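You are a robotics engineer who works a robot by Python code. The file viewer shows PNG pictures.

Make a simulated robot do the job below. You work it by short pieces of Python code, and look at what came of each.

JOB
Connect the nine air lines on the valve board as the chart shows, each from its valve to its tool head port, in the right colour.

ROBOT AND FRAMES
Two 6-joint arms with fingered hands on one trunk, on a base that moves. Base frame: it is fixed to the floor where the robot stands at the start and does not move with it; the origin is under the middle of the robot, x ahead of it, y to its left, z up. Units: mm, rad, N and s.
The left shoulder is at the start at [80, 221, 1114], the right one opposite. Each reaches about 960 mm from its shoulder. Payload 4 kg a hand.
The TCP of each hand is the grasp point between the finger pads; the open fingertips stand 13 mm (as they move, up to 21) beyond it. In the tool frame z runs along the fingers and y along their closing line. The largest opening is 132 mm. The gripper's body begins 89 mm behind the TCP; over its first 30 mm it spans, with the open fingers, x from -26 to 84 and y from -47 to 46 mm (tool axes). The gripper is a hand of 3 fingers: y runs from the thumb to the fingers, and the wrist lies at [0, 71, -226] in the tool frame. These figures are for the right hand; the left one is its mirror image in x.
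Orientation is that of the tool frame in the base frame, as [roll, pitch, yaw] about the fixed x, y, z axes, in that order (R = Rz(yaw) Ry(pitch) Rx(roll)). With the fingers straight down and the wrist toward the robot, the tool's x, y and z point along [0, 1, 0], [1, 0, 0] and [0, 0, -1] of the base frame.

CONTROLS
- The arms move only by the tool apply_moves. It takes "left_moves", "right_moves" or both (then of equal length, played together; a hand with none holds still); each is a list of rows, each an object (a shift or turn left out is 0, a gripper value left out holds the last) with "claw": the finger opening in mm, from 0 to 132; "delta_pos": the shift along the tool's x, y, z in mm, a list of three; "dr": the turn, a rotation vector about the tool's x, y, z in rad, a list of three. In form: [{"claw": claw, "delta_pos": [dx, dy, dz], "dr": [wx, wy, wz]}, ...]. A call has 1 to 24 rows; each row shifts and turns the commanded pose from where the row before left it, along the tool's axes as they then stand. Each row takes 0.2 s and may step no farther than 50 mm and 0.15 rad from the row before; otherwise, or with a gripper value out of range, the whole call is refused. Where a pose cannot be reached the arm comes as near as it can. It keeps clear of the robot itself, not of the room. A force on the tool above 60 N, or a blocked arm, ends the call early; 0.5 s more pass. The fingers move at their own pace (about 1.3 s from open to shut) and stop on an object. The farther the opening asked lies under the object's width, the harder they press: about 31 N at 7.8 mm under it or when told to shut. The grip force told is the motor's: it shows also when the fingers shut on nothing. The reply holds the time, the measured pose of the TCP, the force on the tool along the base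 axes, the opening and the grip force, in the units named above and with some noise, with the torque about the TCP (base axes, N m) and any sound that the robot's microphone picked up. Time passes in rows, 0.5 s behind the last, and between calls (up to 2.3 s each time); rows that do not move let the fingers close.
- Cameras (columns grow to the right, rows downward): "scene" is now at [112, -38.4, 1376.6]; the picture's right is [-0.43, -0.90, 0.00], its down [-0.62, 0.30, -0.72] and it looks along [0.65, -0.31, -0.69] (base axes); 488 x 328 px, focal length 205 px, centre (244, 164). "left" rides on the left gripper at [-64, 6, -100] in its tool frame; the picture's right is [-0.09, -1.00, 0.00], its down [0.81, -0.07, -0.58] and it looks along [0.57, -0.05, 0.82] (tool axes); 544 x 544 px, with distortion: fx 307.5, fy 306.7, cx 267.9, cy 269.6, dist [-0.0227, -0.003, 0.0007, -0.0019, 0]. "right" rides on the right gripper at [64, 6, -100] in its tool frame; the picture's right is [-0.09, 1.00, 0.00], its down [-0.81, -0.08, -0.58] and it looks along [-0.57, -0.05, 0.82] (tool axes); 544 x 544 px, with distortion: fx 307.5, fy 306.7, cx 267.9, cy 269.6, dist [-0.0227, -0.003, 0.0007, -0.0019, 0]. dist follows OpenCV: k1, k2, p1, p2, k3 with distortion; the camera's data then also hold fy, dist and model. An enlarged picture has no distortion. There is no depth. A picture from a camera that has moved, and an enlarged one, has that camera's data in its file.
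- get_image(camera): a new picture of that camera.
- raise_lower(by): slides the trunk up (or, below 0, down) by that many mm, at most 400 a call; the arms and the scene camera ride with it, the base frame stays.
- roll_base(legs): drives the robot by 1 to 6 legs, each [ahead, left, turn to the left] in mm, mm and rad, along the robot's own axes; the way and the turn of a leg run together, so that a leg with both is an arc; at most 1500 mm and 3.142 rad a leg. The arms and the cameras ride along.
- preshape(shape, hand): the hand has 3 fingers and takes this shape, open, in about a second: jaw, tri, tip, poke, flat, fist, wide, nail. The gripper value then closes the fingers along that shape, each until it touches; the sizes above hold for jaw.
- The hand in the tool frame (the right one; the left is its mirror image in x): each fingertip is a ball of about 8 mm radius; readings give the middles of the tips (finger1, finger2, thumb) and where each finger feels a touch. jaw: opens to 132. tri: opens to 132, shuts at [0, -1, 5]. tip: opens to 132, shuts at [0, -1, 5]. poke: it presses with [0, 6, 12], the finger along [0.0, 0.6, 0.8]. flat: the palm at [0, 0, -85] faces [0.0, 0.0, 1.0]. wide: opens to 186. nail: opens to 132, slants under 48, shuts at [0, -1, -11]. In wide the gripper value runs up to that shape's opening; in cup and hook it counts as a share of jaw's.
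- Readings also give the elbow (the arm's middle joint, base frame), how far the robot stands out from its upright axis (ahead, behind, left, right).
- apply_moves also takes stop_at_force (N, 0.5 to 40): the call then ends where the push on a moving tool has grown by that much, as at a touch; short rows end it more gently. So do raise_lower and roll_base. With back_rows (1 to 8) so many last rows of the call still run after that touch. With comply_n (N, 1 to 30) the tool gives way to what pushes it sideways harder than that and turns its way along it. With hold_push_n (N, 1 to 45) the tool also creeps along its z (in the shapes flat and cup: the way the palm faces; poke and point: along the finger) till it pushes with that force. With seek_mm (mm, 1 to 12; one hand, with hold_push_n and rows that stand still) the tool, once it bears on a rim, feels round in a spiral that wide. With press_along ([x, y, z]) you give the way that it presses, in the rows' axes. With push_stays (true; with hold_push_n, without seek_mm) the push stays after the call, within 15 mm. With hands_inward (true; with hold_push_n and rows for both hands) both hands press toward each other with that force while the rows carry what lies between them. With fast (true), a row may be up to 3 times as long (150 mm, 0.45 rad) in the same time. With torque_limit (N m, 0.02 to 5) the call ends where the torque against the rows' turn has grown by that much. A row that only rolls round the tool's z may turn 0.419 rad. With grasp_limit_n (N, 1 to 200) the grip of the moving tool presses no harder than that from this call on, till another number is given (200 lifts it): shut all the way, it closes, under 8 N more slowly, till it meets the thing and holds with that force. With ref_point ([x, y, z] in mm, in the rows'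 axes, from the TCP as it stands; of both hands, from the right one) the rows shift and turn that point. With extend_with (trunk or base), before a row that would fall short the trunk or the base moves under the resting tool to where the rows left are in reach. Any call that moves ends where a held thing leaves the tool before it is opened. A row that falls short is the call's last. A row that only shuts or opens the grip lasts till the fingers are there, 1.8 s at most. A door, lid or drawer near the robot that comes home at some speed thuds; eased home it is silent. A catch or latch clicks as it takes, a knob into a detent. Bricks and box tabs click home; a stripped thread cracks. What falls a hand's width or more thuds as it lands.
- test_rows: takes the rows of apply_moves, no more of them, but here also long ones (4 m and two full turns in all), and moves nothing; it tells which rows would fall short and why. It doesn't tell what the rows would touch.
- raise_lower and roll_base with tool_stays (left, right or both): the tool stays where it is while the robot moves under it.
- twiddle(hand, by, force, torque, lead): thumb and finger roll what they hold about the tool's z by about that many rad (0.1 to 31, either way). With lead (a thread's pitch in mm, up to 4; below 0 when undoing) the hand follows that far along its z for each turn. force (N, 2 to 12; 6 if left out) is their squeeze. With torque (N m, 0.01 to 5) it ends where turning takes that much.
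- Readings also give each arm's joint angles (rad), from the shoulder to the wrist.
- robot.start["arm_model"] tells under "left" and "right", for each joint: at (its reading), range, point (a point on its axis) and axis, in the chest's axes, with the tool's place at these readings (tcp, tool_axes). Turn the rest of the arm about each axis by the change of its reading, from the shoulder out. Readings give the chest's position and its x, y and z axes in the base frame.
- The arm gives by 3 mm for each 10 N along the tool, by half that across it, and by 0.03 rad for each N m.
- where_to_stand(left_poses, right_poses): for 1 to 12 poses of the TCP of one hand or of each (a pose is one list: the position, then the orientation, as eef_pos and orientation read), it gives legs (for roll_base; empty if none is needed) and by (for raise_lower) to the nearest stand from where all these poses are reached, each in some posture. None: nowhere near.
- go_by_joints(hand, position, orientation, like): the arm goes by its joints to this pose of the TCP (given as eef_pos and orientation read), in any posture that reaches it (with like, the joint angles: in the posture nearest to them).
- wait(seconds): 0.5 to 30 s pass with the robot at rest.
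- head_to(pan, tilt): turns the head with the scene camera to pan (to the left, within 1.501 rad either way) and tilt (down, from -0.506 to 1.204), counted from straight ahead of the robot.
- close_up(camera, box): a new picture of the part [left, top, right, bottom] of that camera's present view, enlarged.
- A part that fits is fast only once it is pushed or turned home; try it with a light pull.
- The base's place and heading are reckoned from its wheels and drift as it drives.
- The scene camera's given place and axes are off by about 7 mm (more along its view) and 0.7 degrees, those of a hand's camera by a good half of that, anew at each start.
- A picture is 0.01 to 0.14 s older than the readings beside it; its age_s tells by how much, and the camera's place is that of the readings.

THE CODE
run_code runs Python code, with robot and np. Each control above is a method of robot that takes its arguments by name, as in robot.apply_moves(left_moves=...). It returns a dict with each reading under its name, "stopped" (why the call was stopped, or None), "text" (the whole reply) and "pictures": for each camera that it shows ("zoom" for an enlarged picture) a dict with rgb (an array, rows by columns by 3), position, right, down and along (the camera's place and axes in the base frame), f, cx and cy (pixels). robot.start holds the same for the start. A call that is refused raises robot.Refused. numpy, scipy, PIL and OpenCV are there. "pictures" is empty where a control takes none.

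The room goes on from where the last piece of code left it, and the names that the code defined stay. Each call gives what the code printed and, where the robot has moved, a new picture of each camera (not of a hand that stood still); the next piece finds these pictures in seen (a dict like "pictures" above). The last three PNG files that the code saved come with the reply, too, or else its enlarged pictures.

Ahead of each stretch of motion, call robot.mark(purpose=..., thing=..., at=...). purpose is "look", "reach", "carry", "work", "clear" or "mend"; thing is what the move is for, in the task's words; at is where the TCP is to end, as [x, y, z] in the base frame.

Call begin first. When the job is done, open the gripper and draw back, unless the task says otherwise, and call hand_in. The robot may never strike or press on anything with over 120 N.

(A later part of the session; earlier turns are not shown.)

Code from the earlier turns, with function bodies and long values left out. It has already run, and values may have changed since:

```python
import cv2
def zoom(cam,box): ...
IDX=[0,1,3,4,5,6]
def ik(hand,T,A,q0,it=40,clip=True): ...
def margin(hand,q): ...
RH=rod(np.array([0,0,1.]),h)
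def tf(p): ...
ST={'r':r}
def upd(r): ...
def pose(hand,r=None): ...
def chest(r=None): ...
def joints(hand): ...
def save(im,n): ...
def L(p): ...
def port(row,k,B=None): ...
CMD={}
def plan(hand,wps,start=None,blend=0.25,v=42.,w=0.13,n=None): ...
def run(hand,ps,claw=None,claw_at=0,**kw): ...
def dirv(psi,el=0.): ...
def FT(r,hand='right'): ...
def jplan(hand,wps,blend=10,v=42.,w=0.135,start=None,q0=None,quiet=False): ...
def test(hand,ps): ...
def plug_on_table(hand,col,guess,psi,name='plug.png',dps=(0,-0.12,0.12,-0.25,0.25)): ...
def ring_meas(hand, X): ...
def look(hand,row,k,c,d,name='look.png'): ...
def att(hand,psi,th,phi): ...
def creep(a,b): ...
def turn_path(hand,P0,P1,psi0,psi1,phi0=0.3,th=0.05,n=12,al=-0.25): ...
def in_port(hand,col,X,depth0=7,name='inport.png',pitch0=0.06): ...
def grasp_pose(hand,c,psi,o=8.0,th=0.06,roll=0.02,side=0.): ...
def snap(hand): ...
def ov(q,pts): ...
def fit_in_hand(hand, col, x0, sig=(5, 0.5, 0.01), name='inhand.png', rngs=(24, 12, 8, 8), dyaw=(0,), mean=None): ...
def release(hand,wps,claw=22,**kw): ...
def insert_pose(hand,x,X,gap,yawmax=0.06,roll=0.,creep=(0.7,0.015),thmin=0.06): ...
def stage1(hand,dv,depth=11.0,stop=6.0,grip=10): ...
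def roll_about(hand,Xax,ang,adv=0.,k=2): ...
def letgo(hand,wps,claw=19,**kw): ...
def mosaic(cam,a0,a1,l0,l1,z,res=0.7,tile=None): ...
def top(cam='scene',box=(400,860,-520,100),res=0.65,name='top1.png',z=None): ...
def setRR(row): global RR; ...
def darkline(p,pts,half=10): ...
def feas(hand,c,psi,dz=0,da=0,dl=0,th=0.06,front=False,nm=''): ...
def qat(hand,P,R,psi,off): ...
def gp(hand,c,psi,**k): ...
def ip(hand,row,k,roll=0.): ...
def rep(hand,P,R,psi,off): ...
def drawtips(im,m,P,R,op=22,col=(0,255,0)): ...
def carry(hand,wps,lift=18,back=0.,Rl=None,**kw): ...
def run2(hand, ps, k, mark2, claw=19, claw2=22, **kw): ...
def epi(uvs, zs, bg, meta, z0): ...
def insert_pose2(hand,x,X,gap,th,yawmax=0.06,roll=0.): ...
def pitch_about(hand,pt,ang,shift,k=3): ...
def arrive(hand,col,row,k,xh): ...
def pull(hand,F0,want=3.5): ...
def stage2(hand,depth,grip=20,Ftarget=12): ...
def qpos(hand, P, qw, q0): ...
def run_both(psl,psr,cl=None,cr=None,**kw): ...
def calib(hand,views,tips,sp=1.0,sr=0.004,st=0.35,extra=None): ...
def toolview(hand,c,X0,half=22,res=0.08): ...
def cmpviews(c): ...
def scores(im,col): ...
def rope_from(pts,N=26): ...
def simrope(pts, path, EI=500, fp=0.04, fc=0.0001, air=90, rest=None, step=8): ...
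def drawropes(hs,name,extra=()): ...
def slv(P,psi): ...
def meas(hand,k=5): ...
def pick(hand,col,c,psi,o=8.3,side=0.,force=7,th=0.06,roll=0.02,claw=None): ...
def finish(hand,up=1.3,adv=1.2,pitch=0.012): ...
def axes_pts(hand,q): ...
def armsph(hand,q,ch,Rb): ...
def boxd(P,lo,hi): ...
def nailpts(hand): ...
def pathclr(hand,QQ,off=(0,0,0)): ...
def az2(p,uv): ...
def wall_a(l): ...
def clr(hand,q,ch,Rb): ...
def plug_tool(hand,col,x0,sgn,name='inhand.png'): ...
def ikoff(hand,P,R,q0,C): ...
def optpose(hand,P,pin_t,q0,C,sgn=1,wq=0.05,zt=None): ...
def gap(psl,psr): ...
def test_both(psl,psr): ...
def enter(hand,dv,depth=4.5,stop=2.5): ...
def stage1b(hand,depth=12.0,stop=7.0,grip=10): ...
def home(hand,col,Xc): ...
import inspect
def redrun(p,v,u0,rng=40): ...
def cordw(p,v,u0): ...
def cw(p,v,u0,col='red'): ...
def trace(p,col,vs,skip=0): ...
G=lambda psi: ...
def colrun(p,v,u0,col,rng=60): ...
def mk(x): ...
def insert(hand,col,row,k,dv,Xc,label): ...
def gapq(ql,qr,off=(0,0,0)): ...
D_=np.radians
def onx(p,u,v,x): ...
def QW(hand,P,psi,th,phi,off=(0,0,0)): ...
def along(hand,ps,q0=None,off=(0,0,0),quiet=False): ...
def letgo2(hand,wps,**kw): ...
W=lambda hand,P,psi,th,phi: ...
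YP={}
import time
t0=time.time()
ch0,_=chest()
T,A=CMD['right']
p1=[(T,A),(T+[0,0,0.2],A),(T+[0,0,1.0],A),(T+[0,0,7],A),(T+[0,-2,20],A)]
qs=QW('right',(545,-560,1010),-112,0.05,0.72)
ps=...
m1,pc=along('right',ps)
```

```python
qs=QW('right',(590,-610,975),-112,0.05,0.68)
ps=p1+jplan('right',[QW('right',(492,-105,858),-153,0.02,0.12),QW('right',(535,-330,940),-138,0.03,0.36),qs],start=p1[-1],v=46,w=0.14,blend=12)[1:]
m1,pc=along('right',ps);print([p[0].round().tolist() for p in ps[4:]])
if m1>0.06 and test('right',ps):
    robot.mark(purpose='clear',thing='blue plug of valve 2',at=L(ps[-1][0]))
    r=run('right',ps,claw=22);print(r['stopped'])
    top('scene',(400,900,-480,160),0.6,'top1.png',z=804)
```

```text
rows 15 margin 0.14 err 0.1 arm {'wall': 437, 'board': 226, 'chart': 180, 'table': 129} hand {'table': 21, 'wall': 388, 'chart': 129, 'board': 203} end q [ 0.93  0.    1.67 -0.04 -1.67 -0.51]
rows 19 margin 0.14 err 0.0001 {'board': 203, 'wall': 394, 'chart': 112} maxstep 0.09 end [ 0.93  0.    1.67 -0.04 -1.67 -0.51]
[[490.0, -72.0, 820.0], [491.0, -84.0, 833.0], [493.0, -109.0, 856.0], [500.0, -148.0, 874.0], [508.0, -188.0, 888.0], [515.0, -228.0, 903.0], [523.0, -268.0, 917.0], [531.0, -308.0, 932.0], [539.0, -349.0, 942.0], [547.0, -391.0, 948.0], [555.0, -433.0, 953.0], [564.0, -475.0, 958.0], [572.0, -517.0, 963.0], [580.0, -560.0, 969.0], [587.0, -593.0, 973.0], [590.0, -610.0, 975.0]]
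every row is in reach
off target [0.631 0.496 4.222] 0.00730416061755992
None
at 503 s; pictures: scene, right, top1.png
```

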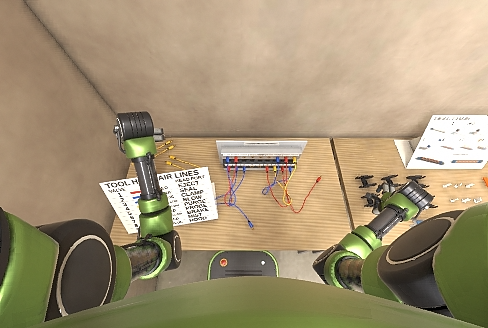

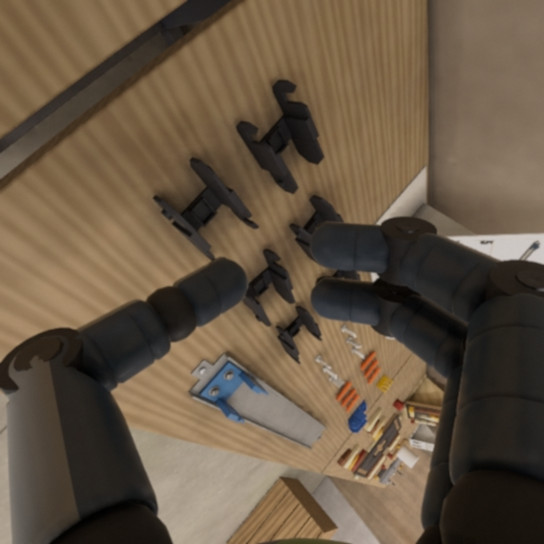

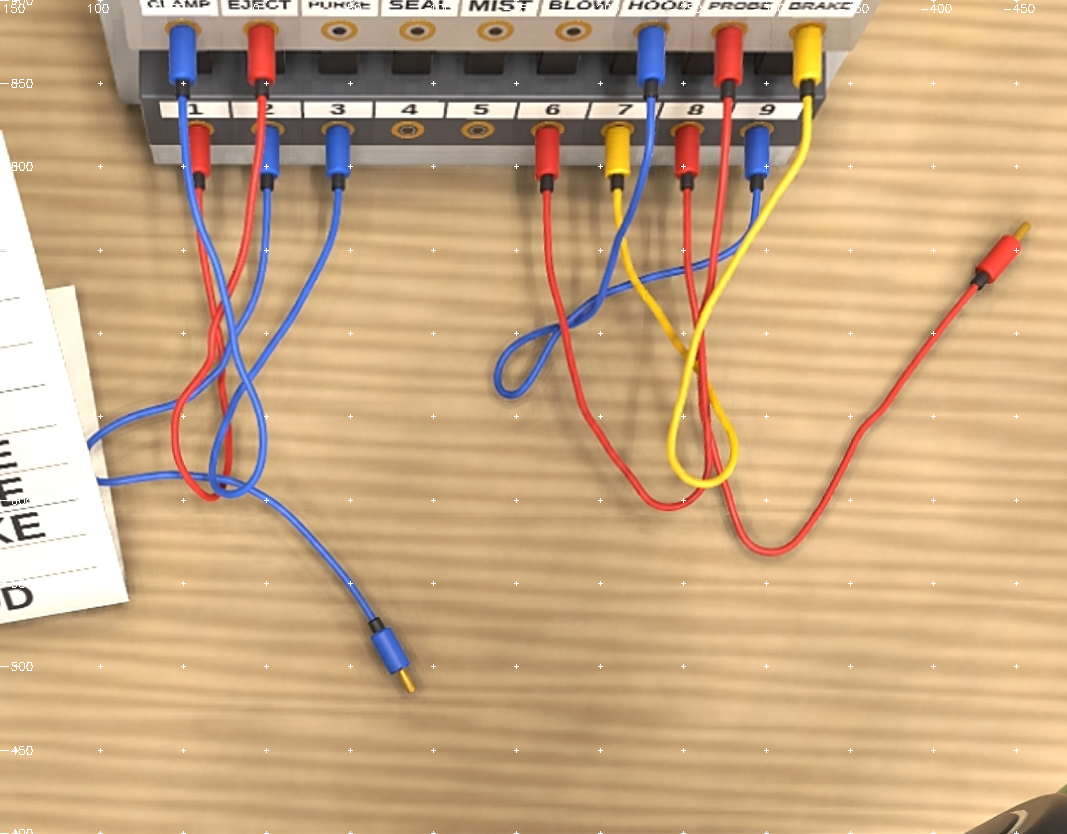

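```python
CMD['right']=pose('right')
off=np.array([95.,0,0]);ch,Rb=chest()
print('riding',clr('left',joints('left'),ch+off,Rb),clr('right',joints('right'),ch+off+[0,0,-105],Rb))
c,psi=YP['YCfar'];pg,Rg=grasp_pose('left',c,psi,o=8,th=0.05,roll=-0.01)
for dz in(-85,-95,-105,-115,-125):
    o=[]
    for h in(-2,16,34):
        q,e,ch_,_=qat('left',pg+[0,0,h],Rg,psi,off+[0,0,dz]);cl=clr('left',q,ch_,Rb);o.append((round(q[3],2),round(margin('left',q),2),round(e,3),round(cl['chart']),round(cl['wall'])))
    print(dz,o,q[IDX].round(2))
c,psi=YP['YB2'];pg,Rg=grasp_pose('left',c,psi,o=8,th=0.05,roll=-0.01)
for dz in(-30,-40,-50,-60,-70):
    o=[]
    for h in(-2,16,34):
        q,e,ch_,_=qat('left',pg+[0,0,h],Rg,psi,off+[0,0,dz]);cl=clr('left',q,ch_,Rb);o.append((round(q[3],2),round(margin('left',q),2),round(e,3),round(cl['chart']),round(cl['wall'])))
    print(dz,o,q[IDX].round(2))
```

```text
riding {'board': np.float64(225.07862704071547), 'wall': np.float64(162.45430872734914), 'chart': np.float64(158.42593814673214)} {'board': np.float64(230.16705422155547), 'wall': np.float64(300.2433085331561), 'chart': np.float64(408.746481030842)}
-85 [(np.float64(0.24), np.float64(0.2), np.float64(0.08), 69, 45), (np.float64(0.21), np.float64(0.18), np.float64(0.0), 82, 37), (np.float64(0.56), np.float64(0.22), np.float64(0.0), 51, 33)] [ 0.25  0.65  0.56 -0.42 -1.79 -0.55]
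-95 [(np.float64(0.0), np.float64(-0.03), np.float64(0.02), 93, 43), (np.float64(0.47), np.float64(0.27), np.float64(0.0), 48, 34), (np.float64(0.65), np.float64(0.16), np.float64(0.0), 38, 33)] [ 0.25  0.62  0.65 -0.43 -1.84 -0.57]
-105 [(np.float64(0.32), np.float64(0.29), np.float64(0.0), 53, 36), (np.float64(0.58), np.float64(0.2), np.float64(0.0), 32, 33), (np.float64(0.72), np.float64(0.12), np.float64(0.0), 27, 32)] [ 0.25  0.6   0.72 -0.43 -1.89 -0.6 ]
-115 [(np.float64(0.5), np.float64(0.25), np.float64(0.0), 30, 34), (np.float64(0.66), np.float64(0.16), np.float64(0.0), 19, 33), (np.float64(0.78), np.float64(0.08), np.float64(0.0), 16, 32)] [ 0.25  0.59  0.78 -0.44 -1.93 -0.62]
-125 [(np.float64(0.6), np.float64(0.19), np.float64(0.0), 13, 33), (np.float64(0.73), np.float64(0.11), np.float64(0.0), 7, 32), (np.float64(0.83), np.float64(0.04), np.float64(0.0), 6, 32)] [ 0.25  0.57  0.83 -0.45 -1.96 -0.63]
-30 [(np.float64(0.15), np.float64(0.12), np.float64(0.128), 70, 26), (np.float64(0.38), np.float64(0.35), np.float64(0.0), 57, 20), (np.float64(0.62), np.float64(0.26), np.float64(0.0), 46, 20)] [ 0.36  0.52  0.62 -0.23 -0.45 -2.74]
-40 [(np.float64(-0.02), np.float64(-0.05), np.float64(0.019), 84, 24), (np.float64(0.54), np.float64(0.29), np.float64(0.0), 38, 20), (np.float64(0.71), np.float64(0.24), np.float64(0.0), 35, 20)] [ 0.36  0.49  0.71 -0.21 -0.5  -2.77]
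-50 [(np.float64(0.42), np.float64(0.35), np.float64(0.0), 35, 20), (np.float64(0.64), np.float64(0.26), np.float64(0.0), 26, 20), (np.float64(0.78), np.float64(0.22), np.float64(0.0), 25, 20)] [ 0.36  0.47  0.78 -0.19 -0.55 -2.79]
-60 [(np.float64(0.56), np.float64(0.28), np.float64(0.0), 18, 20), (np.float64(0.72), np.float64(0.23), np.float64(0.0), 15, 20), (np.float64(0.84), np.float64(0.2), np.float64(0.0), 16, 20)] [ 0.36  0.45  0.84 -0.18 -0.59 -2.8 ]
-70 [(np.float64(0.66), np.float64(0.25), np.float64(0.0), 6, 20), (np.float64(0.79), np.float64(0.21), np.float64(0.0), 5, 20), (np.float64(0.9), np.float64(0.19), np.float64(0.0), 8, 20)] [ 0.36  0.43  0.9  -0.17 -0.63 -2.81]
at 503 s; pictures: none, as the robot has not moved
```

```python
for nm in('YCnear','YCfar','YB2'):
  c,psi=YP[nm];pg,Rg=grasp_pose('left',c,psi,o=8,th=0.05,roll=-0.01)
  for da,dl in((95,0),(95,40),(95,80),(75,40)):
    lo,hi=-160,20
    for _ in range(7):
        dz=(lo+hi)/2;q,e,ch_,_=qat('left',pg+[0,0,-2],Rg,psi,np.array([da,dl,dz],float))
        if e<1e-3 and q[3]>0.45:lo=dz
        else:hi=dz
    o=[]
    for h in(-2,30):
        q,e,ch_,_=qat('left',pg+[0,0,h],Rg,psi,np.array([da,dl,lo],float));cl=clr('left',q,ch_,Rb);o.append((float(round(q[3],2)),float(round(margin('left',q),2)),round(cl['chart']),round(cl['wall'])))
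    print(nm,da,dl,round(lo),o)
```

```text
YCnear 95 0 -74 [(0.45, 0.36, 33, 70), (0.75, 0.18, 21, 67)]
YCnear 95 40 -64 [(0.47, 0.34, 35, 72), (0.76, 0.17, 24, 70)]
YCnear 95 80 -56 [(0.46, 0.34, 40, 71), (0.76, 0.15, 27, 72)]
YCnear 75 40 -85 [(0.46, 0.31, 28, 72), (0.75, 0.13, 17, 70)]
YCfar 95 0 -112 [(0.46, 0.27, 35, 34), (0.74, 0.11, 19, 32)]
YCfar 95 40 -101 [(0.45, 0.27, 40, 37), (0.74, 0.1, 24, 34)]
YCfar 95 80 -94 [(0.45, 0.26, 43, 35), (0.74, 0.08, 27, 37)]
YCfar 75 40 -128 [(0.47, 0.22, 27, 36), (0.73, 0.05, 13, 34)]
YB2 95 0 -52 [(0.45, 0.33, 32, 20), (0.76, 0.22, 23, 20)]
YB2 95 40 -39 [(0.45, 0.42, 36, 20), (0.77, 0.37, 27, 20)]
YB2 95 80 -31 [(0.46, 0.43, 38, 20), (0.78, 0.51, 30, 20)]
YB2 75 40 -59 [(0.45, 0.42, 28, 20), (0.76, 0.36, 20, 20)]
at 503 s; pictures: none, as the robot has not moved
```

```python
c,psi=YP['YCfar'];pg,Rg=grasp_pose('left',c,psi,o=8,th=0.05,roll=-0.01)
robot.mark(purpose='reach',thing='yellow line for valve 4',at=L(pg))
r=upd(robot.roll_base(legs=[[95,40,0]]));print(r['stopped'],chest()[0],r['robot x, y, heading'])
for h in('left','right'):CMD[h]=pose(h)
print(CMD['left'][0],CMD['right'][0])
hand='left'
YP['YCfar']=plug_on_table('left','yellow',YP['YCfar'][0],YP['YCfar'][1]) if False else YP['YCfar']
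top('scene',(560,1020,60,600),0.55,'top1.png',z=804)
```

```text
None [ 299.428   -3.342 1570.2  ] [287.0, -83.4, -0.275]
[ 835.491  344.308 1175.4  ] [ 684.33  -571.335  978.7  ]
at 505 s; pictures: scene, right, left, top1.png
```

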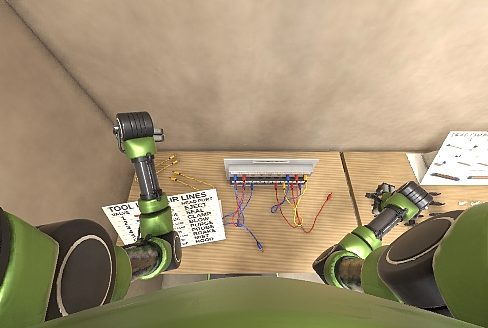

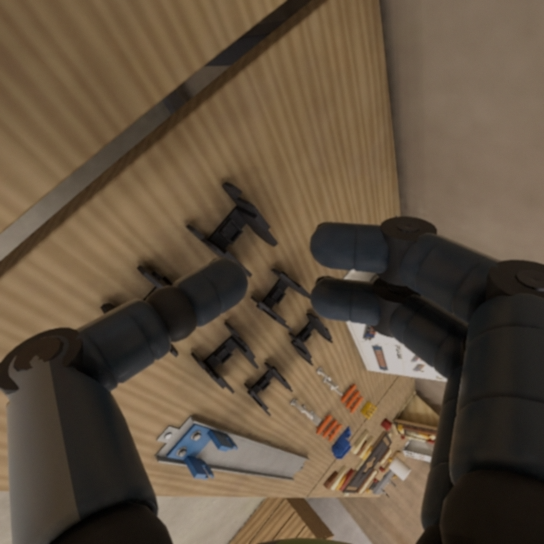

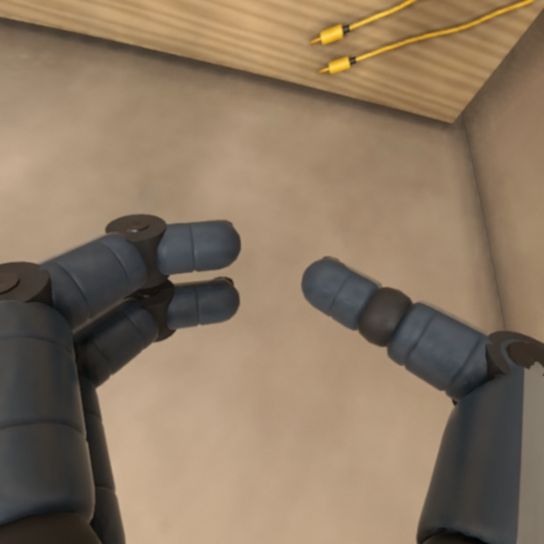

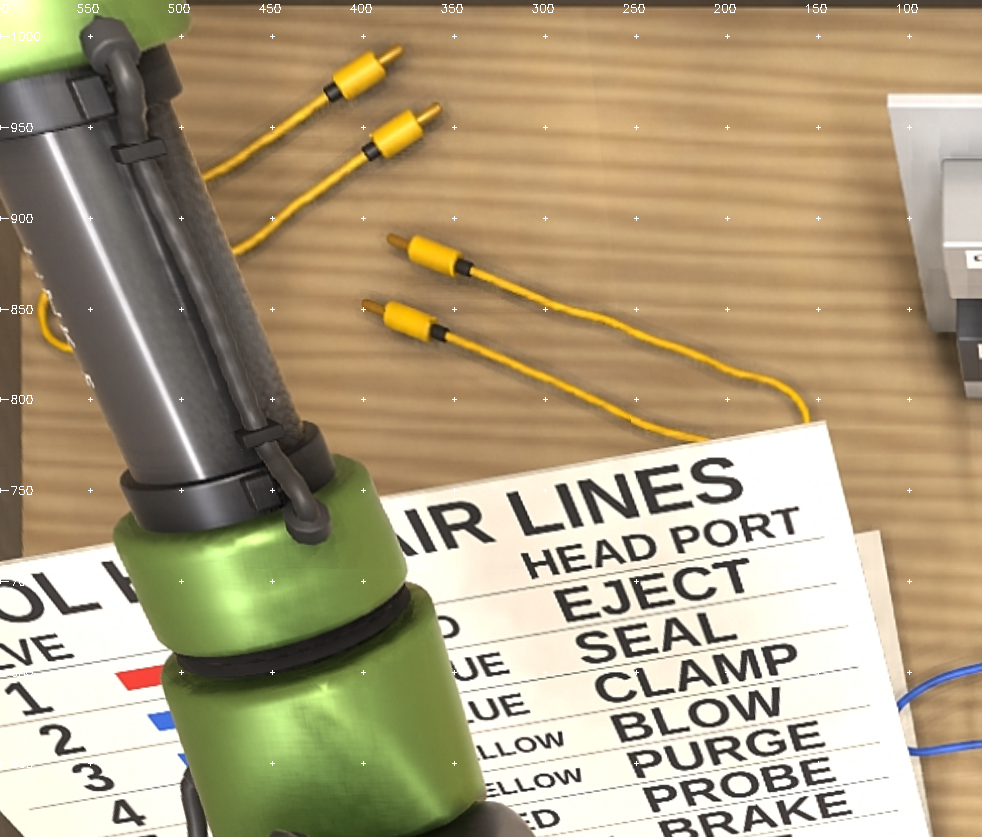

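```python
hand='left'
cb=plug_on_table('left','yellow',YP['YB2'][0],YP['YB2'][1]);drift=cb[0]-YP['YB2'][0];print('drift',drift)
c,psi=YP['YCfar'];c=c+np.clip(drift,-3,3)*0.5+[1.5,0,0];pg,Rg=grasp_pose('left',c,psi,o=8,th=0.05,roll=-0.01)
lo,hi=-160,20
for _ in range(8):
    dz=(lo+hi)/2;q,e,ch_,_=qat('left',pg+[0,0,-2],Rg,psi,np.array([0,0,dz],float))
    if e<1e-3 and q[3]>0.47:lo=dz
    else:hi=dz
DZ=round(lo);Ph=pg+[0,0,26-DZ];print(DZ,Ph)
ps=plan('left',[W('left',(850,350,1060),40,0.28,0.0),(Ph,Rg)],v=40,w=0.13,blend=0.3)
m1,pc=along('left',ps);print([round(margin('left',q),2) for q in ST['info']['QQ'][::3]]);test('left',ps)
```

```text
plug [933.276 381.618] -55.7 inl 84 of 94 1.04
drift [ 1.34 -0.41  0.  ]
-107 [864.58  353.334 931.5  ]
rows 11 margin -0.01 err 0.0 {'board': 161, 'wall': 32, 'chart': 106} maxstep 0.11 end [ 0.18  0.59  0.73 -0.39 -1.91 -0.53]
[np.float64(0.32), np.float64(0.26), np.float64(0.17), np.float64(0.08), np.float64(0.01), np.float64(-0.01), np.float64(0.03), np.float64(0.1)]
every row is in reach
at 505 s; pictures: scene, plug.png
```

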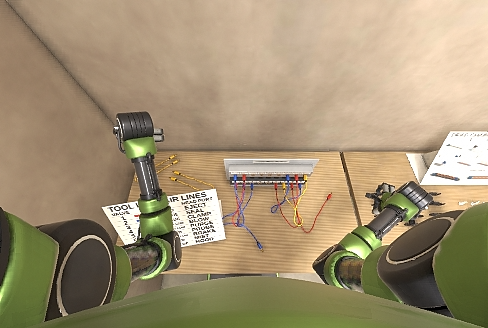

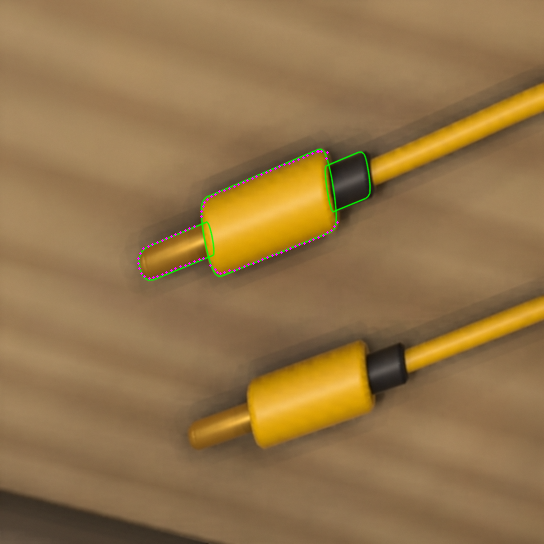

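```python
ps=plan('left',[W('left',(858,350,1050),40,0.38,-0.22),(Ph,Rg)],v=40,w=0.13,blend=0.3)
m1,pc=along('left',ps);print([round(margin('left',q),2) for q in ST['info']['QQ'][::3]])
if m1>0.06 and pc['wall']>20 and pc['chart']>25 and test('left',ps):
    r=run('left',ps,claw=20);print(r['stopped'],chest()[0],joints('left')[IDX],tf(r['left_elbow']))
    if 'left' not in CMD:CMD['left']=pose('left')
    c2,psi2=plug_on_table('left','yellow',c,psi)
    z=zoom('scene',[100,120,240,214]);save(cv2.resize(z['rgb'],None,fx=2,fy=2,interpolation=cv2.INTER_CUBIC),'s.png')
```

```text
rows 12 margin 0.05 err 0.0 {'board': 162, 'wall': 32, 'chart': 93} maxstep 0.11 end [ 0.18  0.59  0.73 -0.39 -1.91 -0.53]
[np.float64(0.32), np.float64(0.3), np.float64(0.25), np.float64(0.21), np.float64(0.14), np.float64(0.08), np.float64(0.05), np.float64(0.07)]
at 505 s; pictures: none, as the robot has not moved
```

```python
ps=plan('left',[W('left',(858,350,1060),40,0.38,-0.22),W('left',Ph+[0,0,42],65,0.12,-0.18),(Ph,Rg)],v=40,w=0.13,blend=0.2)
m1,pc=along('left',ps);print([float(round(margin('left',q),2)) for q in ST['info']['QQ'][::3]])
if m1>0.06 and pc['wall']>20 and pc['chart']>25 and test('left',ps):
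    r=run('left',ps,claw=20);print(r['stopped'],chest()[0],joints('left')[IDX],tf(r['left_elbow']))
    if 'left' not in CMD:CMD['left']=pose('left')
    c2,psi2=plug_on_table('left','yellow',c,psi)
    z=zoom('scene',[100,120,240,214]);save(cv2.resize(z['rgb'],None,fx=2,fy=2,interpolation=cv2.INTER_CUBIC),'s.png')
```

```text
rows 12 margin 0.05 err 0.0 {'board': 164, 'wall': 32, 'chart': 97} maxstep 0.12 end [ 0.18  0.59  0.73 -0.39 -1.91 -0.53]
[0.32, 0.29, 0.24, 0.18, 0.12, 0.07, 0.05, 0.07]
at 505 s; pictures: none, as the robot has not moved
```

```python
ps=plan('left',[W('left',(858,350,1050),40,0.38,-0.22),(Ph,Rg)],v=40,w=0.13,blend=0.3)
m1,pc=along('left',ps)
if m1>0.04 and pc['wall']>20 and pc['chart']>25 and test('left',ps):
    r=run('left',ps,claw=20);print(r['stopped'],chest()[0],joints('left')[IDX],tf(r['left_elbow']))
    if 'left' not in CMD:CMD['left']=pose('left')
    c2,psi2=plug_on_table('left','yellow',c,psi)
    z=zoom('scene',[100,120,240,214]);save(cv2.resize(z['rgb'],None,fx=2,fy=2,interpolation=cv2.INTER_CUBIC),'s.png')
```

```text
rows 12 margin 0.05 err 0.0 {'board': 162, 'wall': 32, 'chart': 93} maxstep 0.11 end [ 0.18  0.59  0.73 -0.39 -1.91 -0.53]
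every row is in reach
None [ 303.072   -0.435 1571.4  ] [ 0.178  0.583  0.73  -0.393 -1.911 -0.529] [ 615.894  261.394 1278.8  ]
plug [863.338 361.785] 69.5 inl 120 of 141 0.34
at 508 s; pictures: scene, left, plug.png, s.png
```

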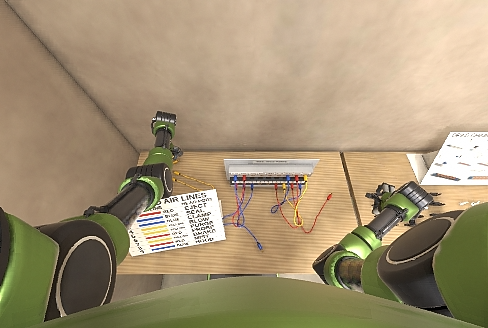

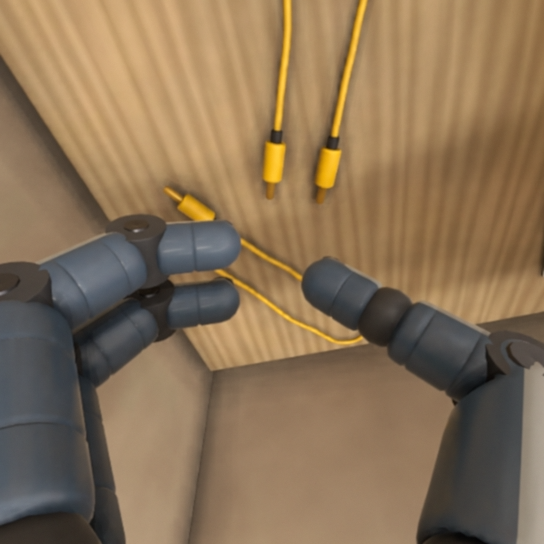

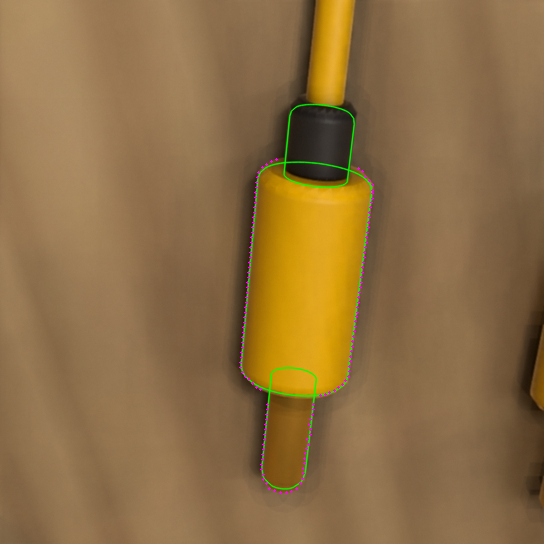

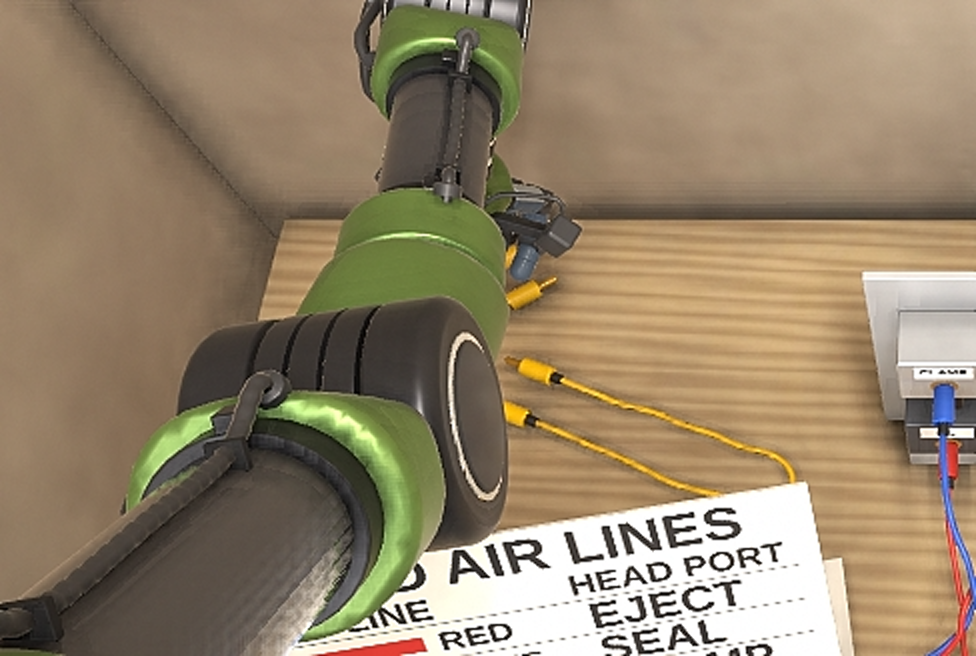

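```python
c,psi=c2,psi2;pg,Rg=grasp_pose('left',c,psi,o=8,th=0.05,roll=-0.01)
lo,hi=-160,20
for _ in range(8):
    dz=(lo+hi)/2;q,e,ch_,_=qat('left',pg+[0,0,-2],Rg,psi,np.array([0,0,dz],float))
    if e<1e-3 and q[3]>0.47:lo=dz
    else:hi=dz
DZ=round(lo);ch,Rb=chest();print(DZ,clr('left',joints('left'),ch+[0,0,DZ],Rb),clr('left',qat('left',pg,Rg,psi,np.array([0,0,DZ],float))[0],ch+[0,0,DZ],Rb),CMD['left'][0][2]+DZ)
r=upd(robot.raise_lower(by=DZ));print(r['stopped'],chest()[0],pose('left')[0],pose('right')[0],FT(r,'left')[0])
CMD['left']=(CMD['left'][0]+[0,0,DZ],CMD['left'][1]);CMD['right']=pose('right');print(CMD['left'][0])
c3,psi3=plug_on_table('left','yellow',c,psi)
pg,Rg=grasp_pose('left',c3,psi3,o=8,th=0.05,roll=-0.01);test('left',plan('left',[(pg+[0,0,17],Rg),(pg+[0,0,-4],Rg)],v=14))
```

```text
-97 {'board': np.float64(164.0956470031904), 'wall': np.float64(30.059733311407967), 'chart': np.float64(30.8832697466746)} {'board': np.float64(163.07063600316192), 'wall': np.float64(38.091887088604494), 'chart': np.float64(36.80435334018543)} 834.5
None [ 301.931   -1.175 1474.8  ] [866.944 353.25  833.2  ] [ 685.322 -568.973  881.2  ] [-0.507  0.687  0.3  ]
[864.58  353.334 834.5  ]
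plug [864.108 361.822] 70.3 inl 74 of 119 0.8
every row is in reach
at 510 s; pictures: scene, right, left, plug.png
```

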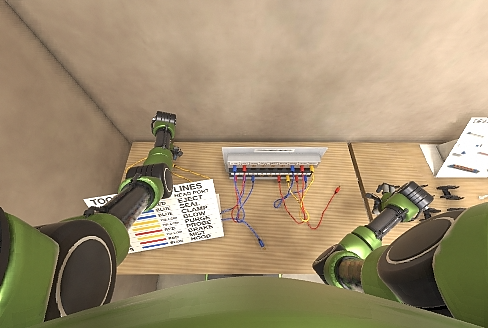

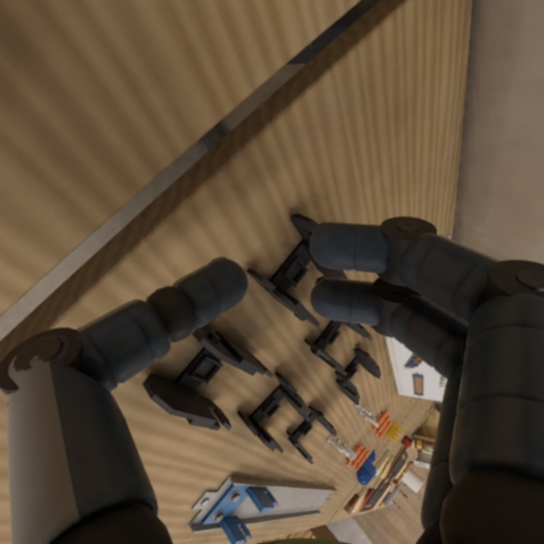

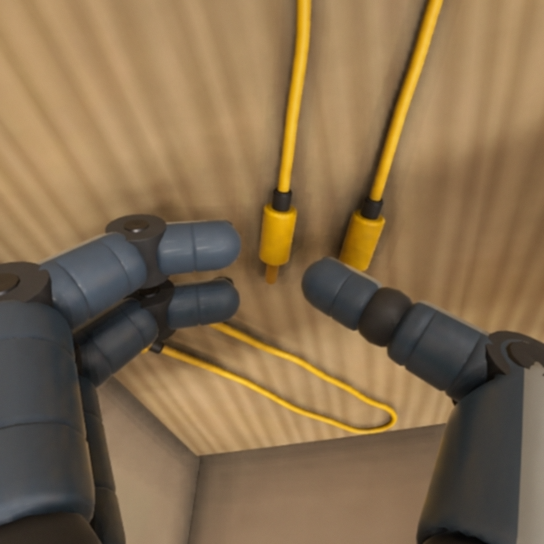

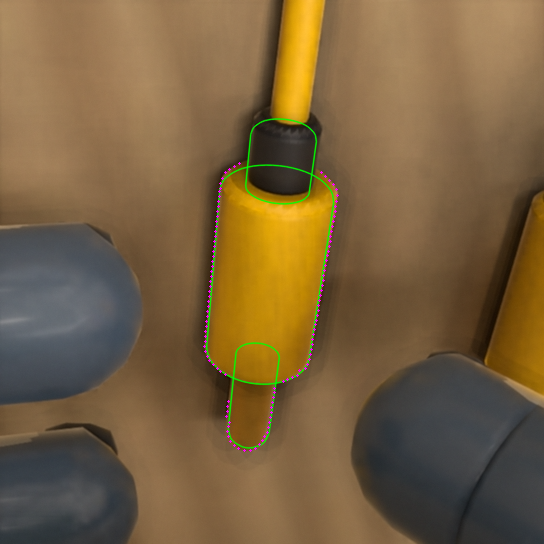

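```python
hand='left'
HL=pick('left','yellow',c3-dirv(psi3)*1.0,psi3,o=8,side=0,force=8,th=0.05,roll=-0.01,claw=20)
```

```text
in hand [ 7.1 -0.1 -4.7] yaw 0.8 el 2.8 tip [35.1  0.3 -3.3] inl 284 of 292 0.25
down 798.0 [[-15.9, 14.1, -2.9], None, [-4.5, -17.6, -2.4]] [-0.417  0.734  3.11 ]
in hand [ 7.6 -0.8 -6.7] yaw 0.8 el 2.8 tip [35.6 -0.4 -5.3] inl 281 of 291 0.32
shut 9.6 8.0 [[-12.2, 10.9, -11.1], [12.2, 11.7, -10.8], [-0.3, -14.0, -13.6]] [[-12.0, 3.3, -10.1], [11.6, 6.3, -10.2], [-0.4, -8.5, -9.3]] 797.9
in hand [ 8.2 -0.5 -6.5] yaw -2.3 el 2.8 tip [36.1 -1.6 -5.1] inl 163 of 224 0.48
at 513 s; pictures: scene, left, inhand0.png, inhand.png
```

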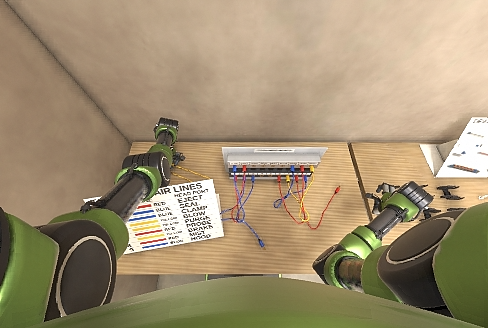

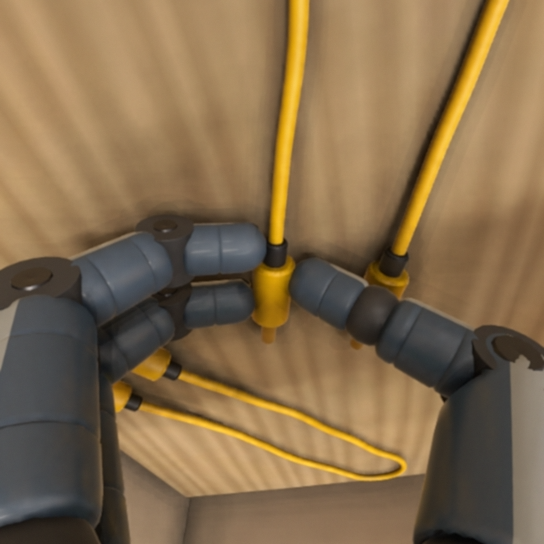

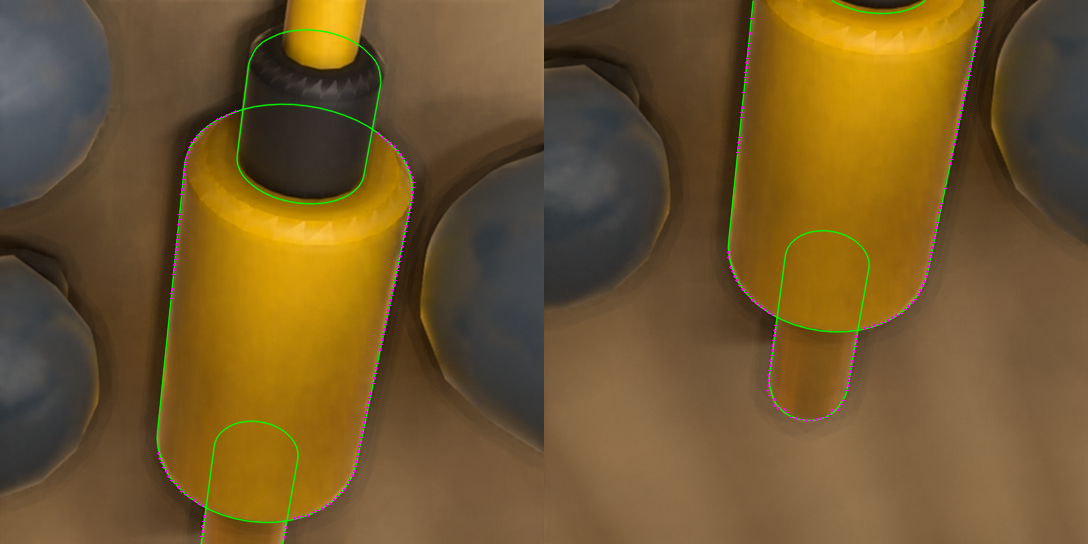

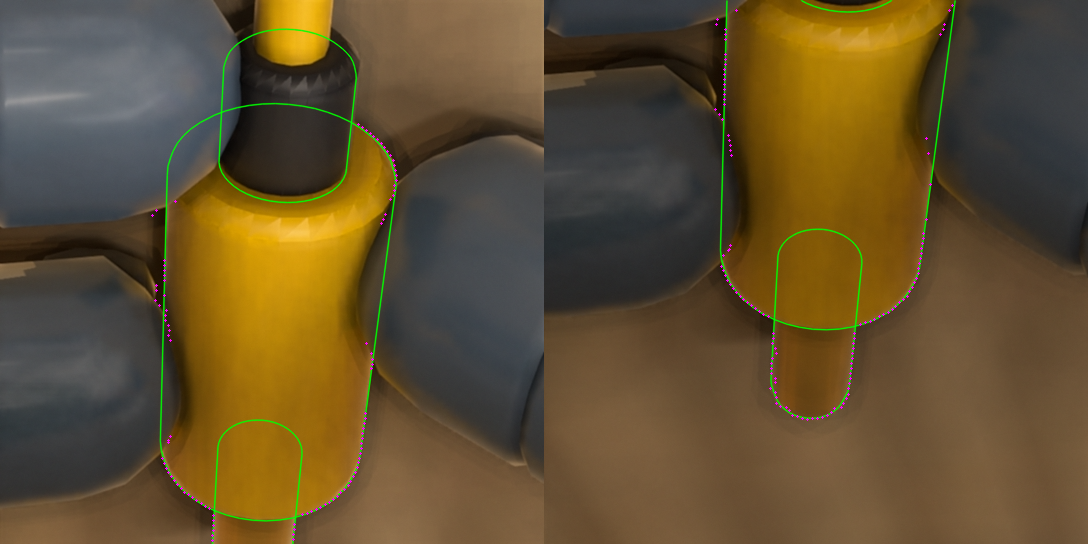

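```python
ch,Rb=chest();UP=1580-ch[2];offF=np.array([0,0,UP]);offB=np.array([206-ch[0]+2,-42-ch[1],UP])
def show_q(hand,q,off,tag=''):
    c_=chest()[0]+off;pts=axes_pts(hand,q)[0];print(tag,q[IDX].round(2),'m',round(margin(hand,q),2),'elb',(Rb@pts[3]+c_).round(),'wr',(Rb@pts[5]+c_).round(),{k:round(v) for k,v in clr(hand,q,c_,Rb).items()})
def QI2(hand,P,psi,th,phi,q0,off):
    c_=chest()[0]+off;q,e=ik(hand,Rb.T@(np.array(P,float)-c_),Rb.T@att(hand,D_(psi),th,phi),q0,it=60,clip=False)
    if e>2e-3:print('IK err',P,e)
    return q
q=joints('left');q[3]=0.7;QF=[]
for w in[((858,350,965),66,0.3,-0.2),((845,340,1120),45,0.85,-0.15),((825,320,1350),20,1.3,0),((800,285,1575),0,1.45,0)]:
    q=QI2('left',*w,q,offF);QF.append(q);show_q('left',q,offF,str(w[0]))
QB=[]
for w in[((650,20,1570),-42,1.5,0),((560,-200,1470),-80,1.45,0),((475,-340,1310),-102,1.4,0),((465,-270,1200),-98,1.35,0),((495,-185,1105),-75,1.15,0),((565,-120,1010),-38,0.9,0),((660,-88,900),-8,0.42,0),((730,-80,845),0,0.08,0)]:
    q=QI2('left',*w,q,offB);QB.append(q);show_q('left',q,offB,str(w[0]));print('   gap',gapq(q,joints('right'),offB))
```

```text
(858, 350, 965) [ 0.12  0.27  1.3  -0.48 -1.87 -0.48] m 0.13 elb [ 516.  236. 1229.] wr [ 855.  278. 1190.] {'board': 147, 'wall': 93, 'chart': 94}
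(845, 340, 1120) [-0.09  0.02  1.88 -0.97 -1.82 -0.61] m 0.19 elb [ 424.  216. 1206.] wr [ 759.  186. 1278.] {'board': 173, 'wall': 132, 'chart': 88}
(825, 320, 1350) [-0.15 -0.12  2.45 -1.18 -1.46 -0.99] m 0.12 elb [ 373.  221. 1203.] wr [ 645.  179. 1410.] {'board': 325, 'wall': 179, 'chart': 236}
(800, 285, 1575) [-0.03  0.45  2.81 -0.74 -1.75 -1.72] m -0.24 elb [ 576.  214. 1258.] wr [ 576.  214. 1602.] {'board': 299, 'wall': 214, 'chart': 161}
(650, 20, 1570) [-0.39  0.36  2.91 -0.36 -1.74 -1.66] m -0.35 elb [ 440.  116. 1242.] wr [ 435.  118. 1586.] {'board': 377, 'wall': 345, 'chart': 251}
   gap 291
(560, -200, 1470) [-0.8   0.04  2.65 -0.11 -1.21 -1.6 ] m -0.08 elb [ 323.  141. 1207.] wr [ 451.    8. 1497.] {'board': 457, 'wall': 358, 'chart': 324}
   gap 154
(475, -340, 1310) [-1.05 -0.05  2.17  0.05 -0.68 -1.72] m 0.4 elb [ 296.  162. 1204.] wr [ 452. -108. 1348.] {'board': 378, 'wall': 358, 'chart': 338}
   gap 52
(465, -270, 1200) [-1.01 -0.32  2.11 -0.02 -0.39 -1.69] m 0.46 elb [ 243.  247. 1212.] wr [ 426.  -42. 1249.] {'board': 332, 'wall': 286, 'chart': 302}
   gap 49
(495, -185, 1105) [-1.13 -0.48  2.07 -1.   -0.64 -0.76] m 0.5 elb [ 226.  305. 1230.] wr [ 373.   -4. 1197.] {'board': 274, 'wall': 228, 'chart': 242}
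   gap 111
(565, -120, 1010) [-1.2  -0.3   1.81 -1.08 -1.35 -0.52] m 0.66 elb [ 259.  248. 1211.] wr [ 382.  -67. 1150.] {'board': 213, 'wall': 285, 'chart': 165}
   gap 133
(660, -88, 900) [-0.87  0.16  1.19 -0.76 -1.61 -0.62] m 0.39 elb [ 349.  104. 1216.] wr [ 559. -145. 1106.] {'board': 120, 'wall': 344, 'chart': 113}
   gap 183
IK err (730, -80, 845) 0.08579932717562219
(730, -80, 845) [-0.66  0.62  0.39 -0.56 -1.46 -0.69] m 0.36 elb [ 484.   26. 1298.] wr [ 698. -140. 1086.] {'board': 51, 'wall': 255, 'chart': 130}
   gap 237
at 513 s; pictures: none, as the robot has not moved
```

```python
UP=1532-ch[2];offF=np.array([0,0,UP]);offB=np.array([206-ch[0]+2,-42-ch[1],UP])
q=joints('left');q[3]=0.7;QF=[]
for w in[((858,350,930),66,0.3,-0.2),((855,345,1100),45,0.85,-0.15),((870,340,1330),24,1.3,0),((915,335,1540),14,1.5,0)]:
    q=QI2('left',*w,q,offF);QF.append(q);show_q('left',q,offF,str(w[0]))
QB=[]
for w in[((825,110,1545),-6,1.5,0),((765,-95,1535),-30,1.5,0),((650,-245,1460),-58,1.45,0),((525,-335,1365),-88,1.4,0),((475,-345,1300),-100,1.4,0),((465,-270,1200),-98,1.35,0),((500,-185,1105),-78,1.12,0),((570,-120,1010),-40,0.85,0),((660,-88,900),-8,0.42,0),((730,-80,845),0,0.08,0),((772,-80,840),0,0.06,0)]:
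    q=QI2('left',*w,q,offB);QB.append(q);show_q('left',q,offB,str(w[0]));print('   gap',gapq(q,joints('right'),offB))
```

```text
(858, 350, 930) [ 0.12  0.27  1.34 -0.49 -1.91 -0.5 ] m 0.1 elb [ 515.  236. 1180.] wr [ 855.  278. 1155.] {'board': 143, 'wall': 93, 'chart': 52}
(855, 345, 1100) [-0.07  0.06  1.91 -0.99 -1.85 -0.68] m 0.16 elb [ 440.  215. 1160.] wr [ 769.  191. 1258.] {'board': 164, 'wall': 122, 'chart': 80}
(870, 340, 1330) [-0.1   0.07  2.34 -1.18 -1.51 -1.06] m 0.23 elb [ 445.  213. 1161.] wr [ 700.  187. 1390.] {'board': 305, 'wall': 132, 'chart': 171}
(915, 335, 1540) [-0.02  0.54  2.39 -0.97 -1.5  -1.44] m 0.17 elb [ 605.  214. 1229.] wr [ 714.  212. 1556.] {'board': 261, 'wall': 94, 'chart': 123}
(825, 110, 1545) [-0.36  0.55  2.41 -0.95 -1.52 -1.46] m 0.16 elb [ 499.   99. 1232.] wr [ 594.   63. 1561.] {'board': 323, 'wall': 189, 'chart': 201}
   gap 307
(765, -95, 1535) [-0.73  0.52  2.39 -0.91 -1.49 -1.44] m 0.17 elb [ 450.   32. 1226.] wr [ 535.  -44. 1551.] {'board': 358, 'wall': 242, 'chart': 248}
   gap 212
(650, -245, 1460) [-0.97  0.33  2.4  -0.68 -1.34 -1.39] m 0.16 elb [ 374.   50. 1189.] wr [ 471.  -93. 1487.] {'board': 404, 'wall': 327, 'chart': 285}
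   gap 132
(525, -335, 1365) [-1.07  0.13  2.31 -0.28 -1.03 -1.5 ] m 0.25 elb [ 327.  103. 1165.] wr [ 447. -115. 1403.] {'board': 396, 'wall': 358, 'chart': 303}
   gap 96
(475, -345, 1300) [-1.08  0.01  2.23 -0.05 -0.8  -1.64] m 0.34 elb [ 305.  144. 1157.] wr [ 444. -114. 1338.] {'board': 376, 'wall': 358, 'chart': 311}
   gap 52
(465, -270, 1200) [-1.01 -0.29  2.23 -0.02 -0.54 -1.7 ] m 0.34 elb [ 248.  239. 1162.] wr [ 426.  -42. 1249.] {'board': 332, 'wall': 294, 'chart': 303}
   gap 53
(500, -185, 1105) [-1.05 -0.47  2.22 -0.7  -0.68 -1.13] m 0.35 elb [ 219.  297. 1181.] wr [ 389.   -1. 1203.] {'board': 267, 'wall': 236, 'chart': 235}
   gap 104
(570, -120, 1010) [-1.15 -0.31  1.98 -1.01 -1.38 -0.74] m 0.59 elb [ 255.  249. 1163.] wr [ 395.  -65. 1159.] {'board': 205, 'wall': 284, 'chart': 164}
   gap 119
(660, -88, 900) [-0.87  0.13  1.38 -0.77 -1.72 -0.72] m 0.28 elb [ 341.  114. 1165.] wr [ 559. -145. 1106.] {'board': 120, 'wall': 344, 'chart': 113}
   gap 168
(730, -80, 845) [-0.66  0.59  0.57 -0.58 -1.58 -0.76] m 0.43 elb [ 476.   32. 1242.] wr [ 712. -151. 1070.] {'board': 33, 'wall': 241, 'chart': 150}
   gap 237
IK err (772, -80, 840) 0.0696258037450828
(772, -80, 840) [-0.61  0.62  0.57 -0.57 -1.59 -0.83] m 0.42 elb [ 490.   37. 1249.] wr [ 738. -136. 1085.] {'board': 16, 'wall': 215, 'chart': 151}
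   gap 251
at 513 s; pictures: none, as the robot has not moved
```

```python
UP=1524-ch[2];offF=np.array([0,0,UP]);offB=np.array([214-ch[0],-110-ch[1],UP])
q=joints('left');q[3]=0.7;QF=[]
for w in[((858,350,925),66,0.3,-0.2),((855,345,1100),45,0.85,-0.15),((870,340,1330),24,1.3,0),((915,335,1540),14,1.5,0)]:
    q=QI2('left',*w,q,offF);QF.append(q);show_q('left',q,offF,str(w[0]))
QB=[]
for w in[((832,60,1545),-4,1.5,0),((775,-140,1530),-28,1.5,0),((650,-300,1450),-58,1.45,0),((525,-355,1360),-90,1.4,0),((475,-350,1290),-102,1.38,0),((465,-275,1195),-100,1.28,0),((505,-185,1100),-80,1.0,0),((575,-120,1005),-42,0.75,0),((660,-88,900),-8,0.4,0),((730,-80,845),0,0.08,0),((772,-80,840),0,0.06,0),((772,-120,840),0,0.06,-0.12)]:
    q=QI2('left',*w,q,offB);QB.append(q);show_q('left',q,offB,str(w[0]));print('   gap',gapq(q,joints('right'),offB))
```

```text
(858, 350, 925) [ 0.12  0.27  1.35 -0.49 -1.92 -0.5 ] m 0.09 elb [ 514.  236. 1172.] wr [ 855.  278. 1150.] {'board': 143, 'wall': 93, 'chart': 45}
(855, 345, 1100) [-0.07  0.06  1.93 -0.99 -1.86 -0.7 ] m 0.15 elb [ 442.  215. 1152.] wr [ 769.  191. 1258.] {'board': 164, 'wall': 122, 'chart': 80}
(870, 340, 1330) [-0.1   0.09  2.35 -1.18 -1.52 -1.09] m 0.22 elb [ 451.  212. 1154.] wr [ 700.  187. 1390.] {'board': 305, 'wall': 132, 'chart': 164}
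(915, 335, 1540) [-0.02  0.56  2.39 -0.97 -1.52 -1.46] m 0.17 elb [ 612.  214. 1227.] wr [ 714.  212. 1556.] {'board': 255, 'wall': 94, 'chart': 118}
(832, 60, 1545) [-0.33  0.57  2.41 -0.96 -1.53 -1.48] m 0.16 elb [ 515.   35. 1230.] wr [ 603.    5. 1561.] {'board': 309, 'wall': 184, 'chart': 200}
   gap 310
(775, -140, 1530) [-0.69  0.52  2.42 -0.9  -1.5  -1.46] m 0.15 elb [ 462.  -30. 1218.] wr [ 543.  -97. 1546.] {'board': 343, 'wall': 234, 'chart': 256}
   gap 224
(650, -300, 1450) [-0.96  0.3   2.44 -0.67 -1.35 -1.4 ] m 0.12 elb [ 375.  -10. 1177.] wr [ 471. -148. 1477.] {'board': 397, 'wall': 328, 'chart': 292}
   gap 138
(525, -355, 1360) [-0.98  0.04  2.44 -0.14 -1.05 -1.6 ] m 0.12 elb [ 322.   66. 1151.] wr [ 454. -133. 1398.] {'board': 390, 'wall': 419, 'chart': 305}
   gap 95
(475, -350, 1290) [-0.96 -0.13  2.38  0.15 -0.83 -1.81] m 0.19 elb [ 286.  119. 1147.] wr [ 452. -119. 1333.] {'board': 367, 'wall': 414, 'chart': 325}
   gap 60
(465, -275, 1195) [-0.85 -0.42  2.37  0.29 -0.63 -2.04] m 0.19 elb [ 215.  199. 1166.] wr [ 433.  -50. 1260.] {'board': 330, 'wall': 334, 'chart': 311}
   gap 90
(505, -185, 1100) [-0.83 -0.6   2.36 -0.33 -0.66 -1.6 ] m 0.2 elb [ 172.  243. 1193.] wr [ 402.  -10. 1222.] {'board': 261, 'wall': 290, 'chart': 234}
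   gap 155
(575, -120, 1005) [-0.98 -0.44  2.13 -0.9  -1.28 -0.95] m 0.44 elb [ 221.  216. 1169.] wr [ 413.  -70. 1170.] {'board': 195, 'wall': 317, 'chart': 162}
   gap 180
(660, -88, 900) [-0.76 -0.02  1.58 -0.78 -1.69 -0.85] m 0.31 elb [ 315.   89. 1149.] wr [ 563. -146. 1108.] {'board': 120, 'wall': 344, 'chart': 113}
   gap 206
(730, -80, 845) [-0.56  0.37  0.96 -0.62 -1.67 -0.94] m 0.34 elb [ 438.   20. 1189.] wr [ 712. -151. 1070.] {'board': 33, 'wall': 242, 'chart': 150}
   gap 264
(772, -80, 840) [-0.51  0.56  0.64 -0.62 -1.55 -0.91] m 0.46 elb [ 493.   -2. 1226.] wr [ 758. -151. 1065.] {'board': -12, 'wall': 195, 'chart': 163}
   gap 277
(772, -120, 840) [-0.53  0.57  0.63 -0.52 -1.49 -0.9 ] m 0.51 elb [ 495.   -8. 1229.] wr [ 758. -163. 1072.] {'board': -12, 'wall': 195, 'chart': 171}
   gap 272
at 513 s; pictures: none, as the robot has not moved
```

```python
robot.mark(purpose='carry',thing='yellow line to valve 4',at=L(port(0,4)+[-48,0,-6]))
r=upd(robot.raise_lower(by=round(UP)));print(r['stopped'],chest()[0],pose('left')[0],r['left_grip_width'])
CMD['left']=(pose('left')[0],CMD['left'][1]);CMD['right']=pose('right')
ps=plan('left',[W('left',(858,350,925),64,0.32,-0.22),W('left',(855,345,1100),45,0.85,-0.15),W('left',(870,340,1330),24,1.3,0),W('left',(915,335,1540),14,1.5,0)],v=40,w=0.13,blend=0.4)
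m1,pc=along('left',ps)
if m1>0.04 and pc['chart']>25 and pc['wall']>20 and test('left',ps):
    r=run('left',ps);print(r['stopped'],r['left_grip_width'],r.get('left_touch'),FT(r,'left')[0])
```

```text
None [ 303.14   -1.04 1522.3 ] [864.842 352.964 845.6  ] 8.6
rows 20 margin 0.09 err 0.0001 {'board': 139, 'wall': 39, 'chart': 38} maxstep 0.17 end [-0.02  0.57  2.39 -0.97 -1.52 -1.47]
every row is in reach
None 8.1 [[-12.1, 4.1, -9.9], [10.1, 6.2, -9.8], [0.1, -7.1, -11.2]] [-0.412 -0.013 -1.2  ]
at 520 s; pictures: scene, right, left
```

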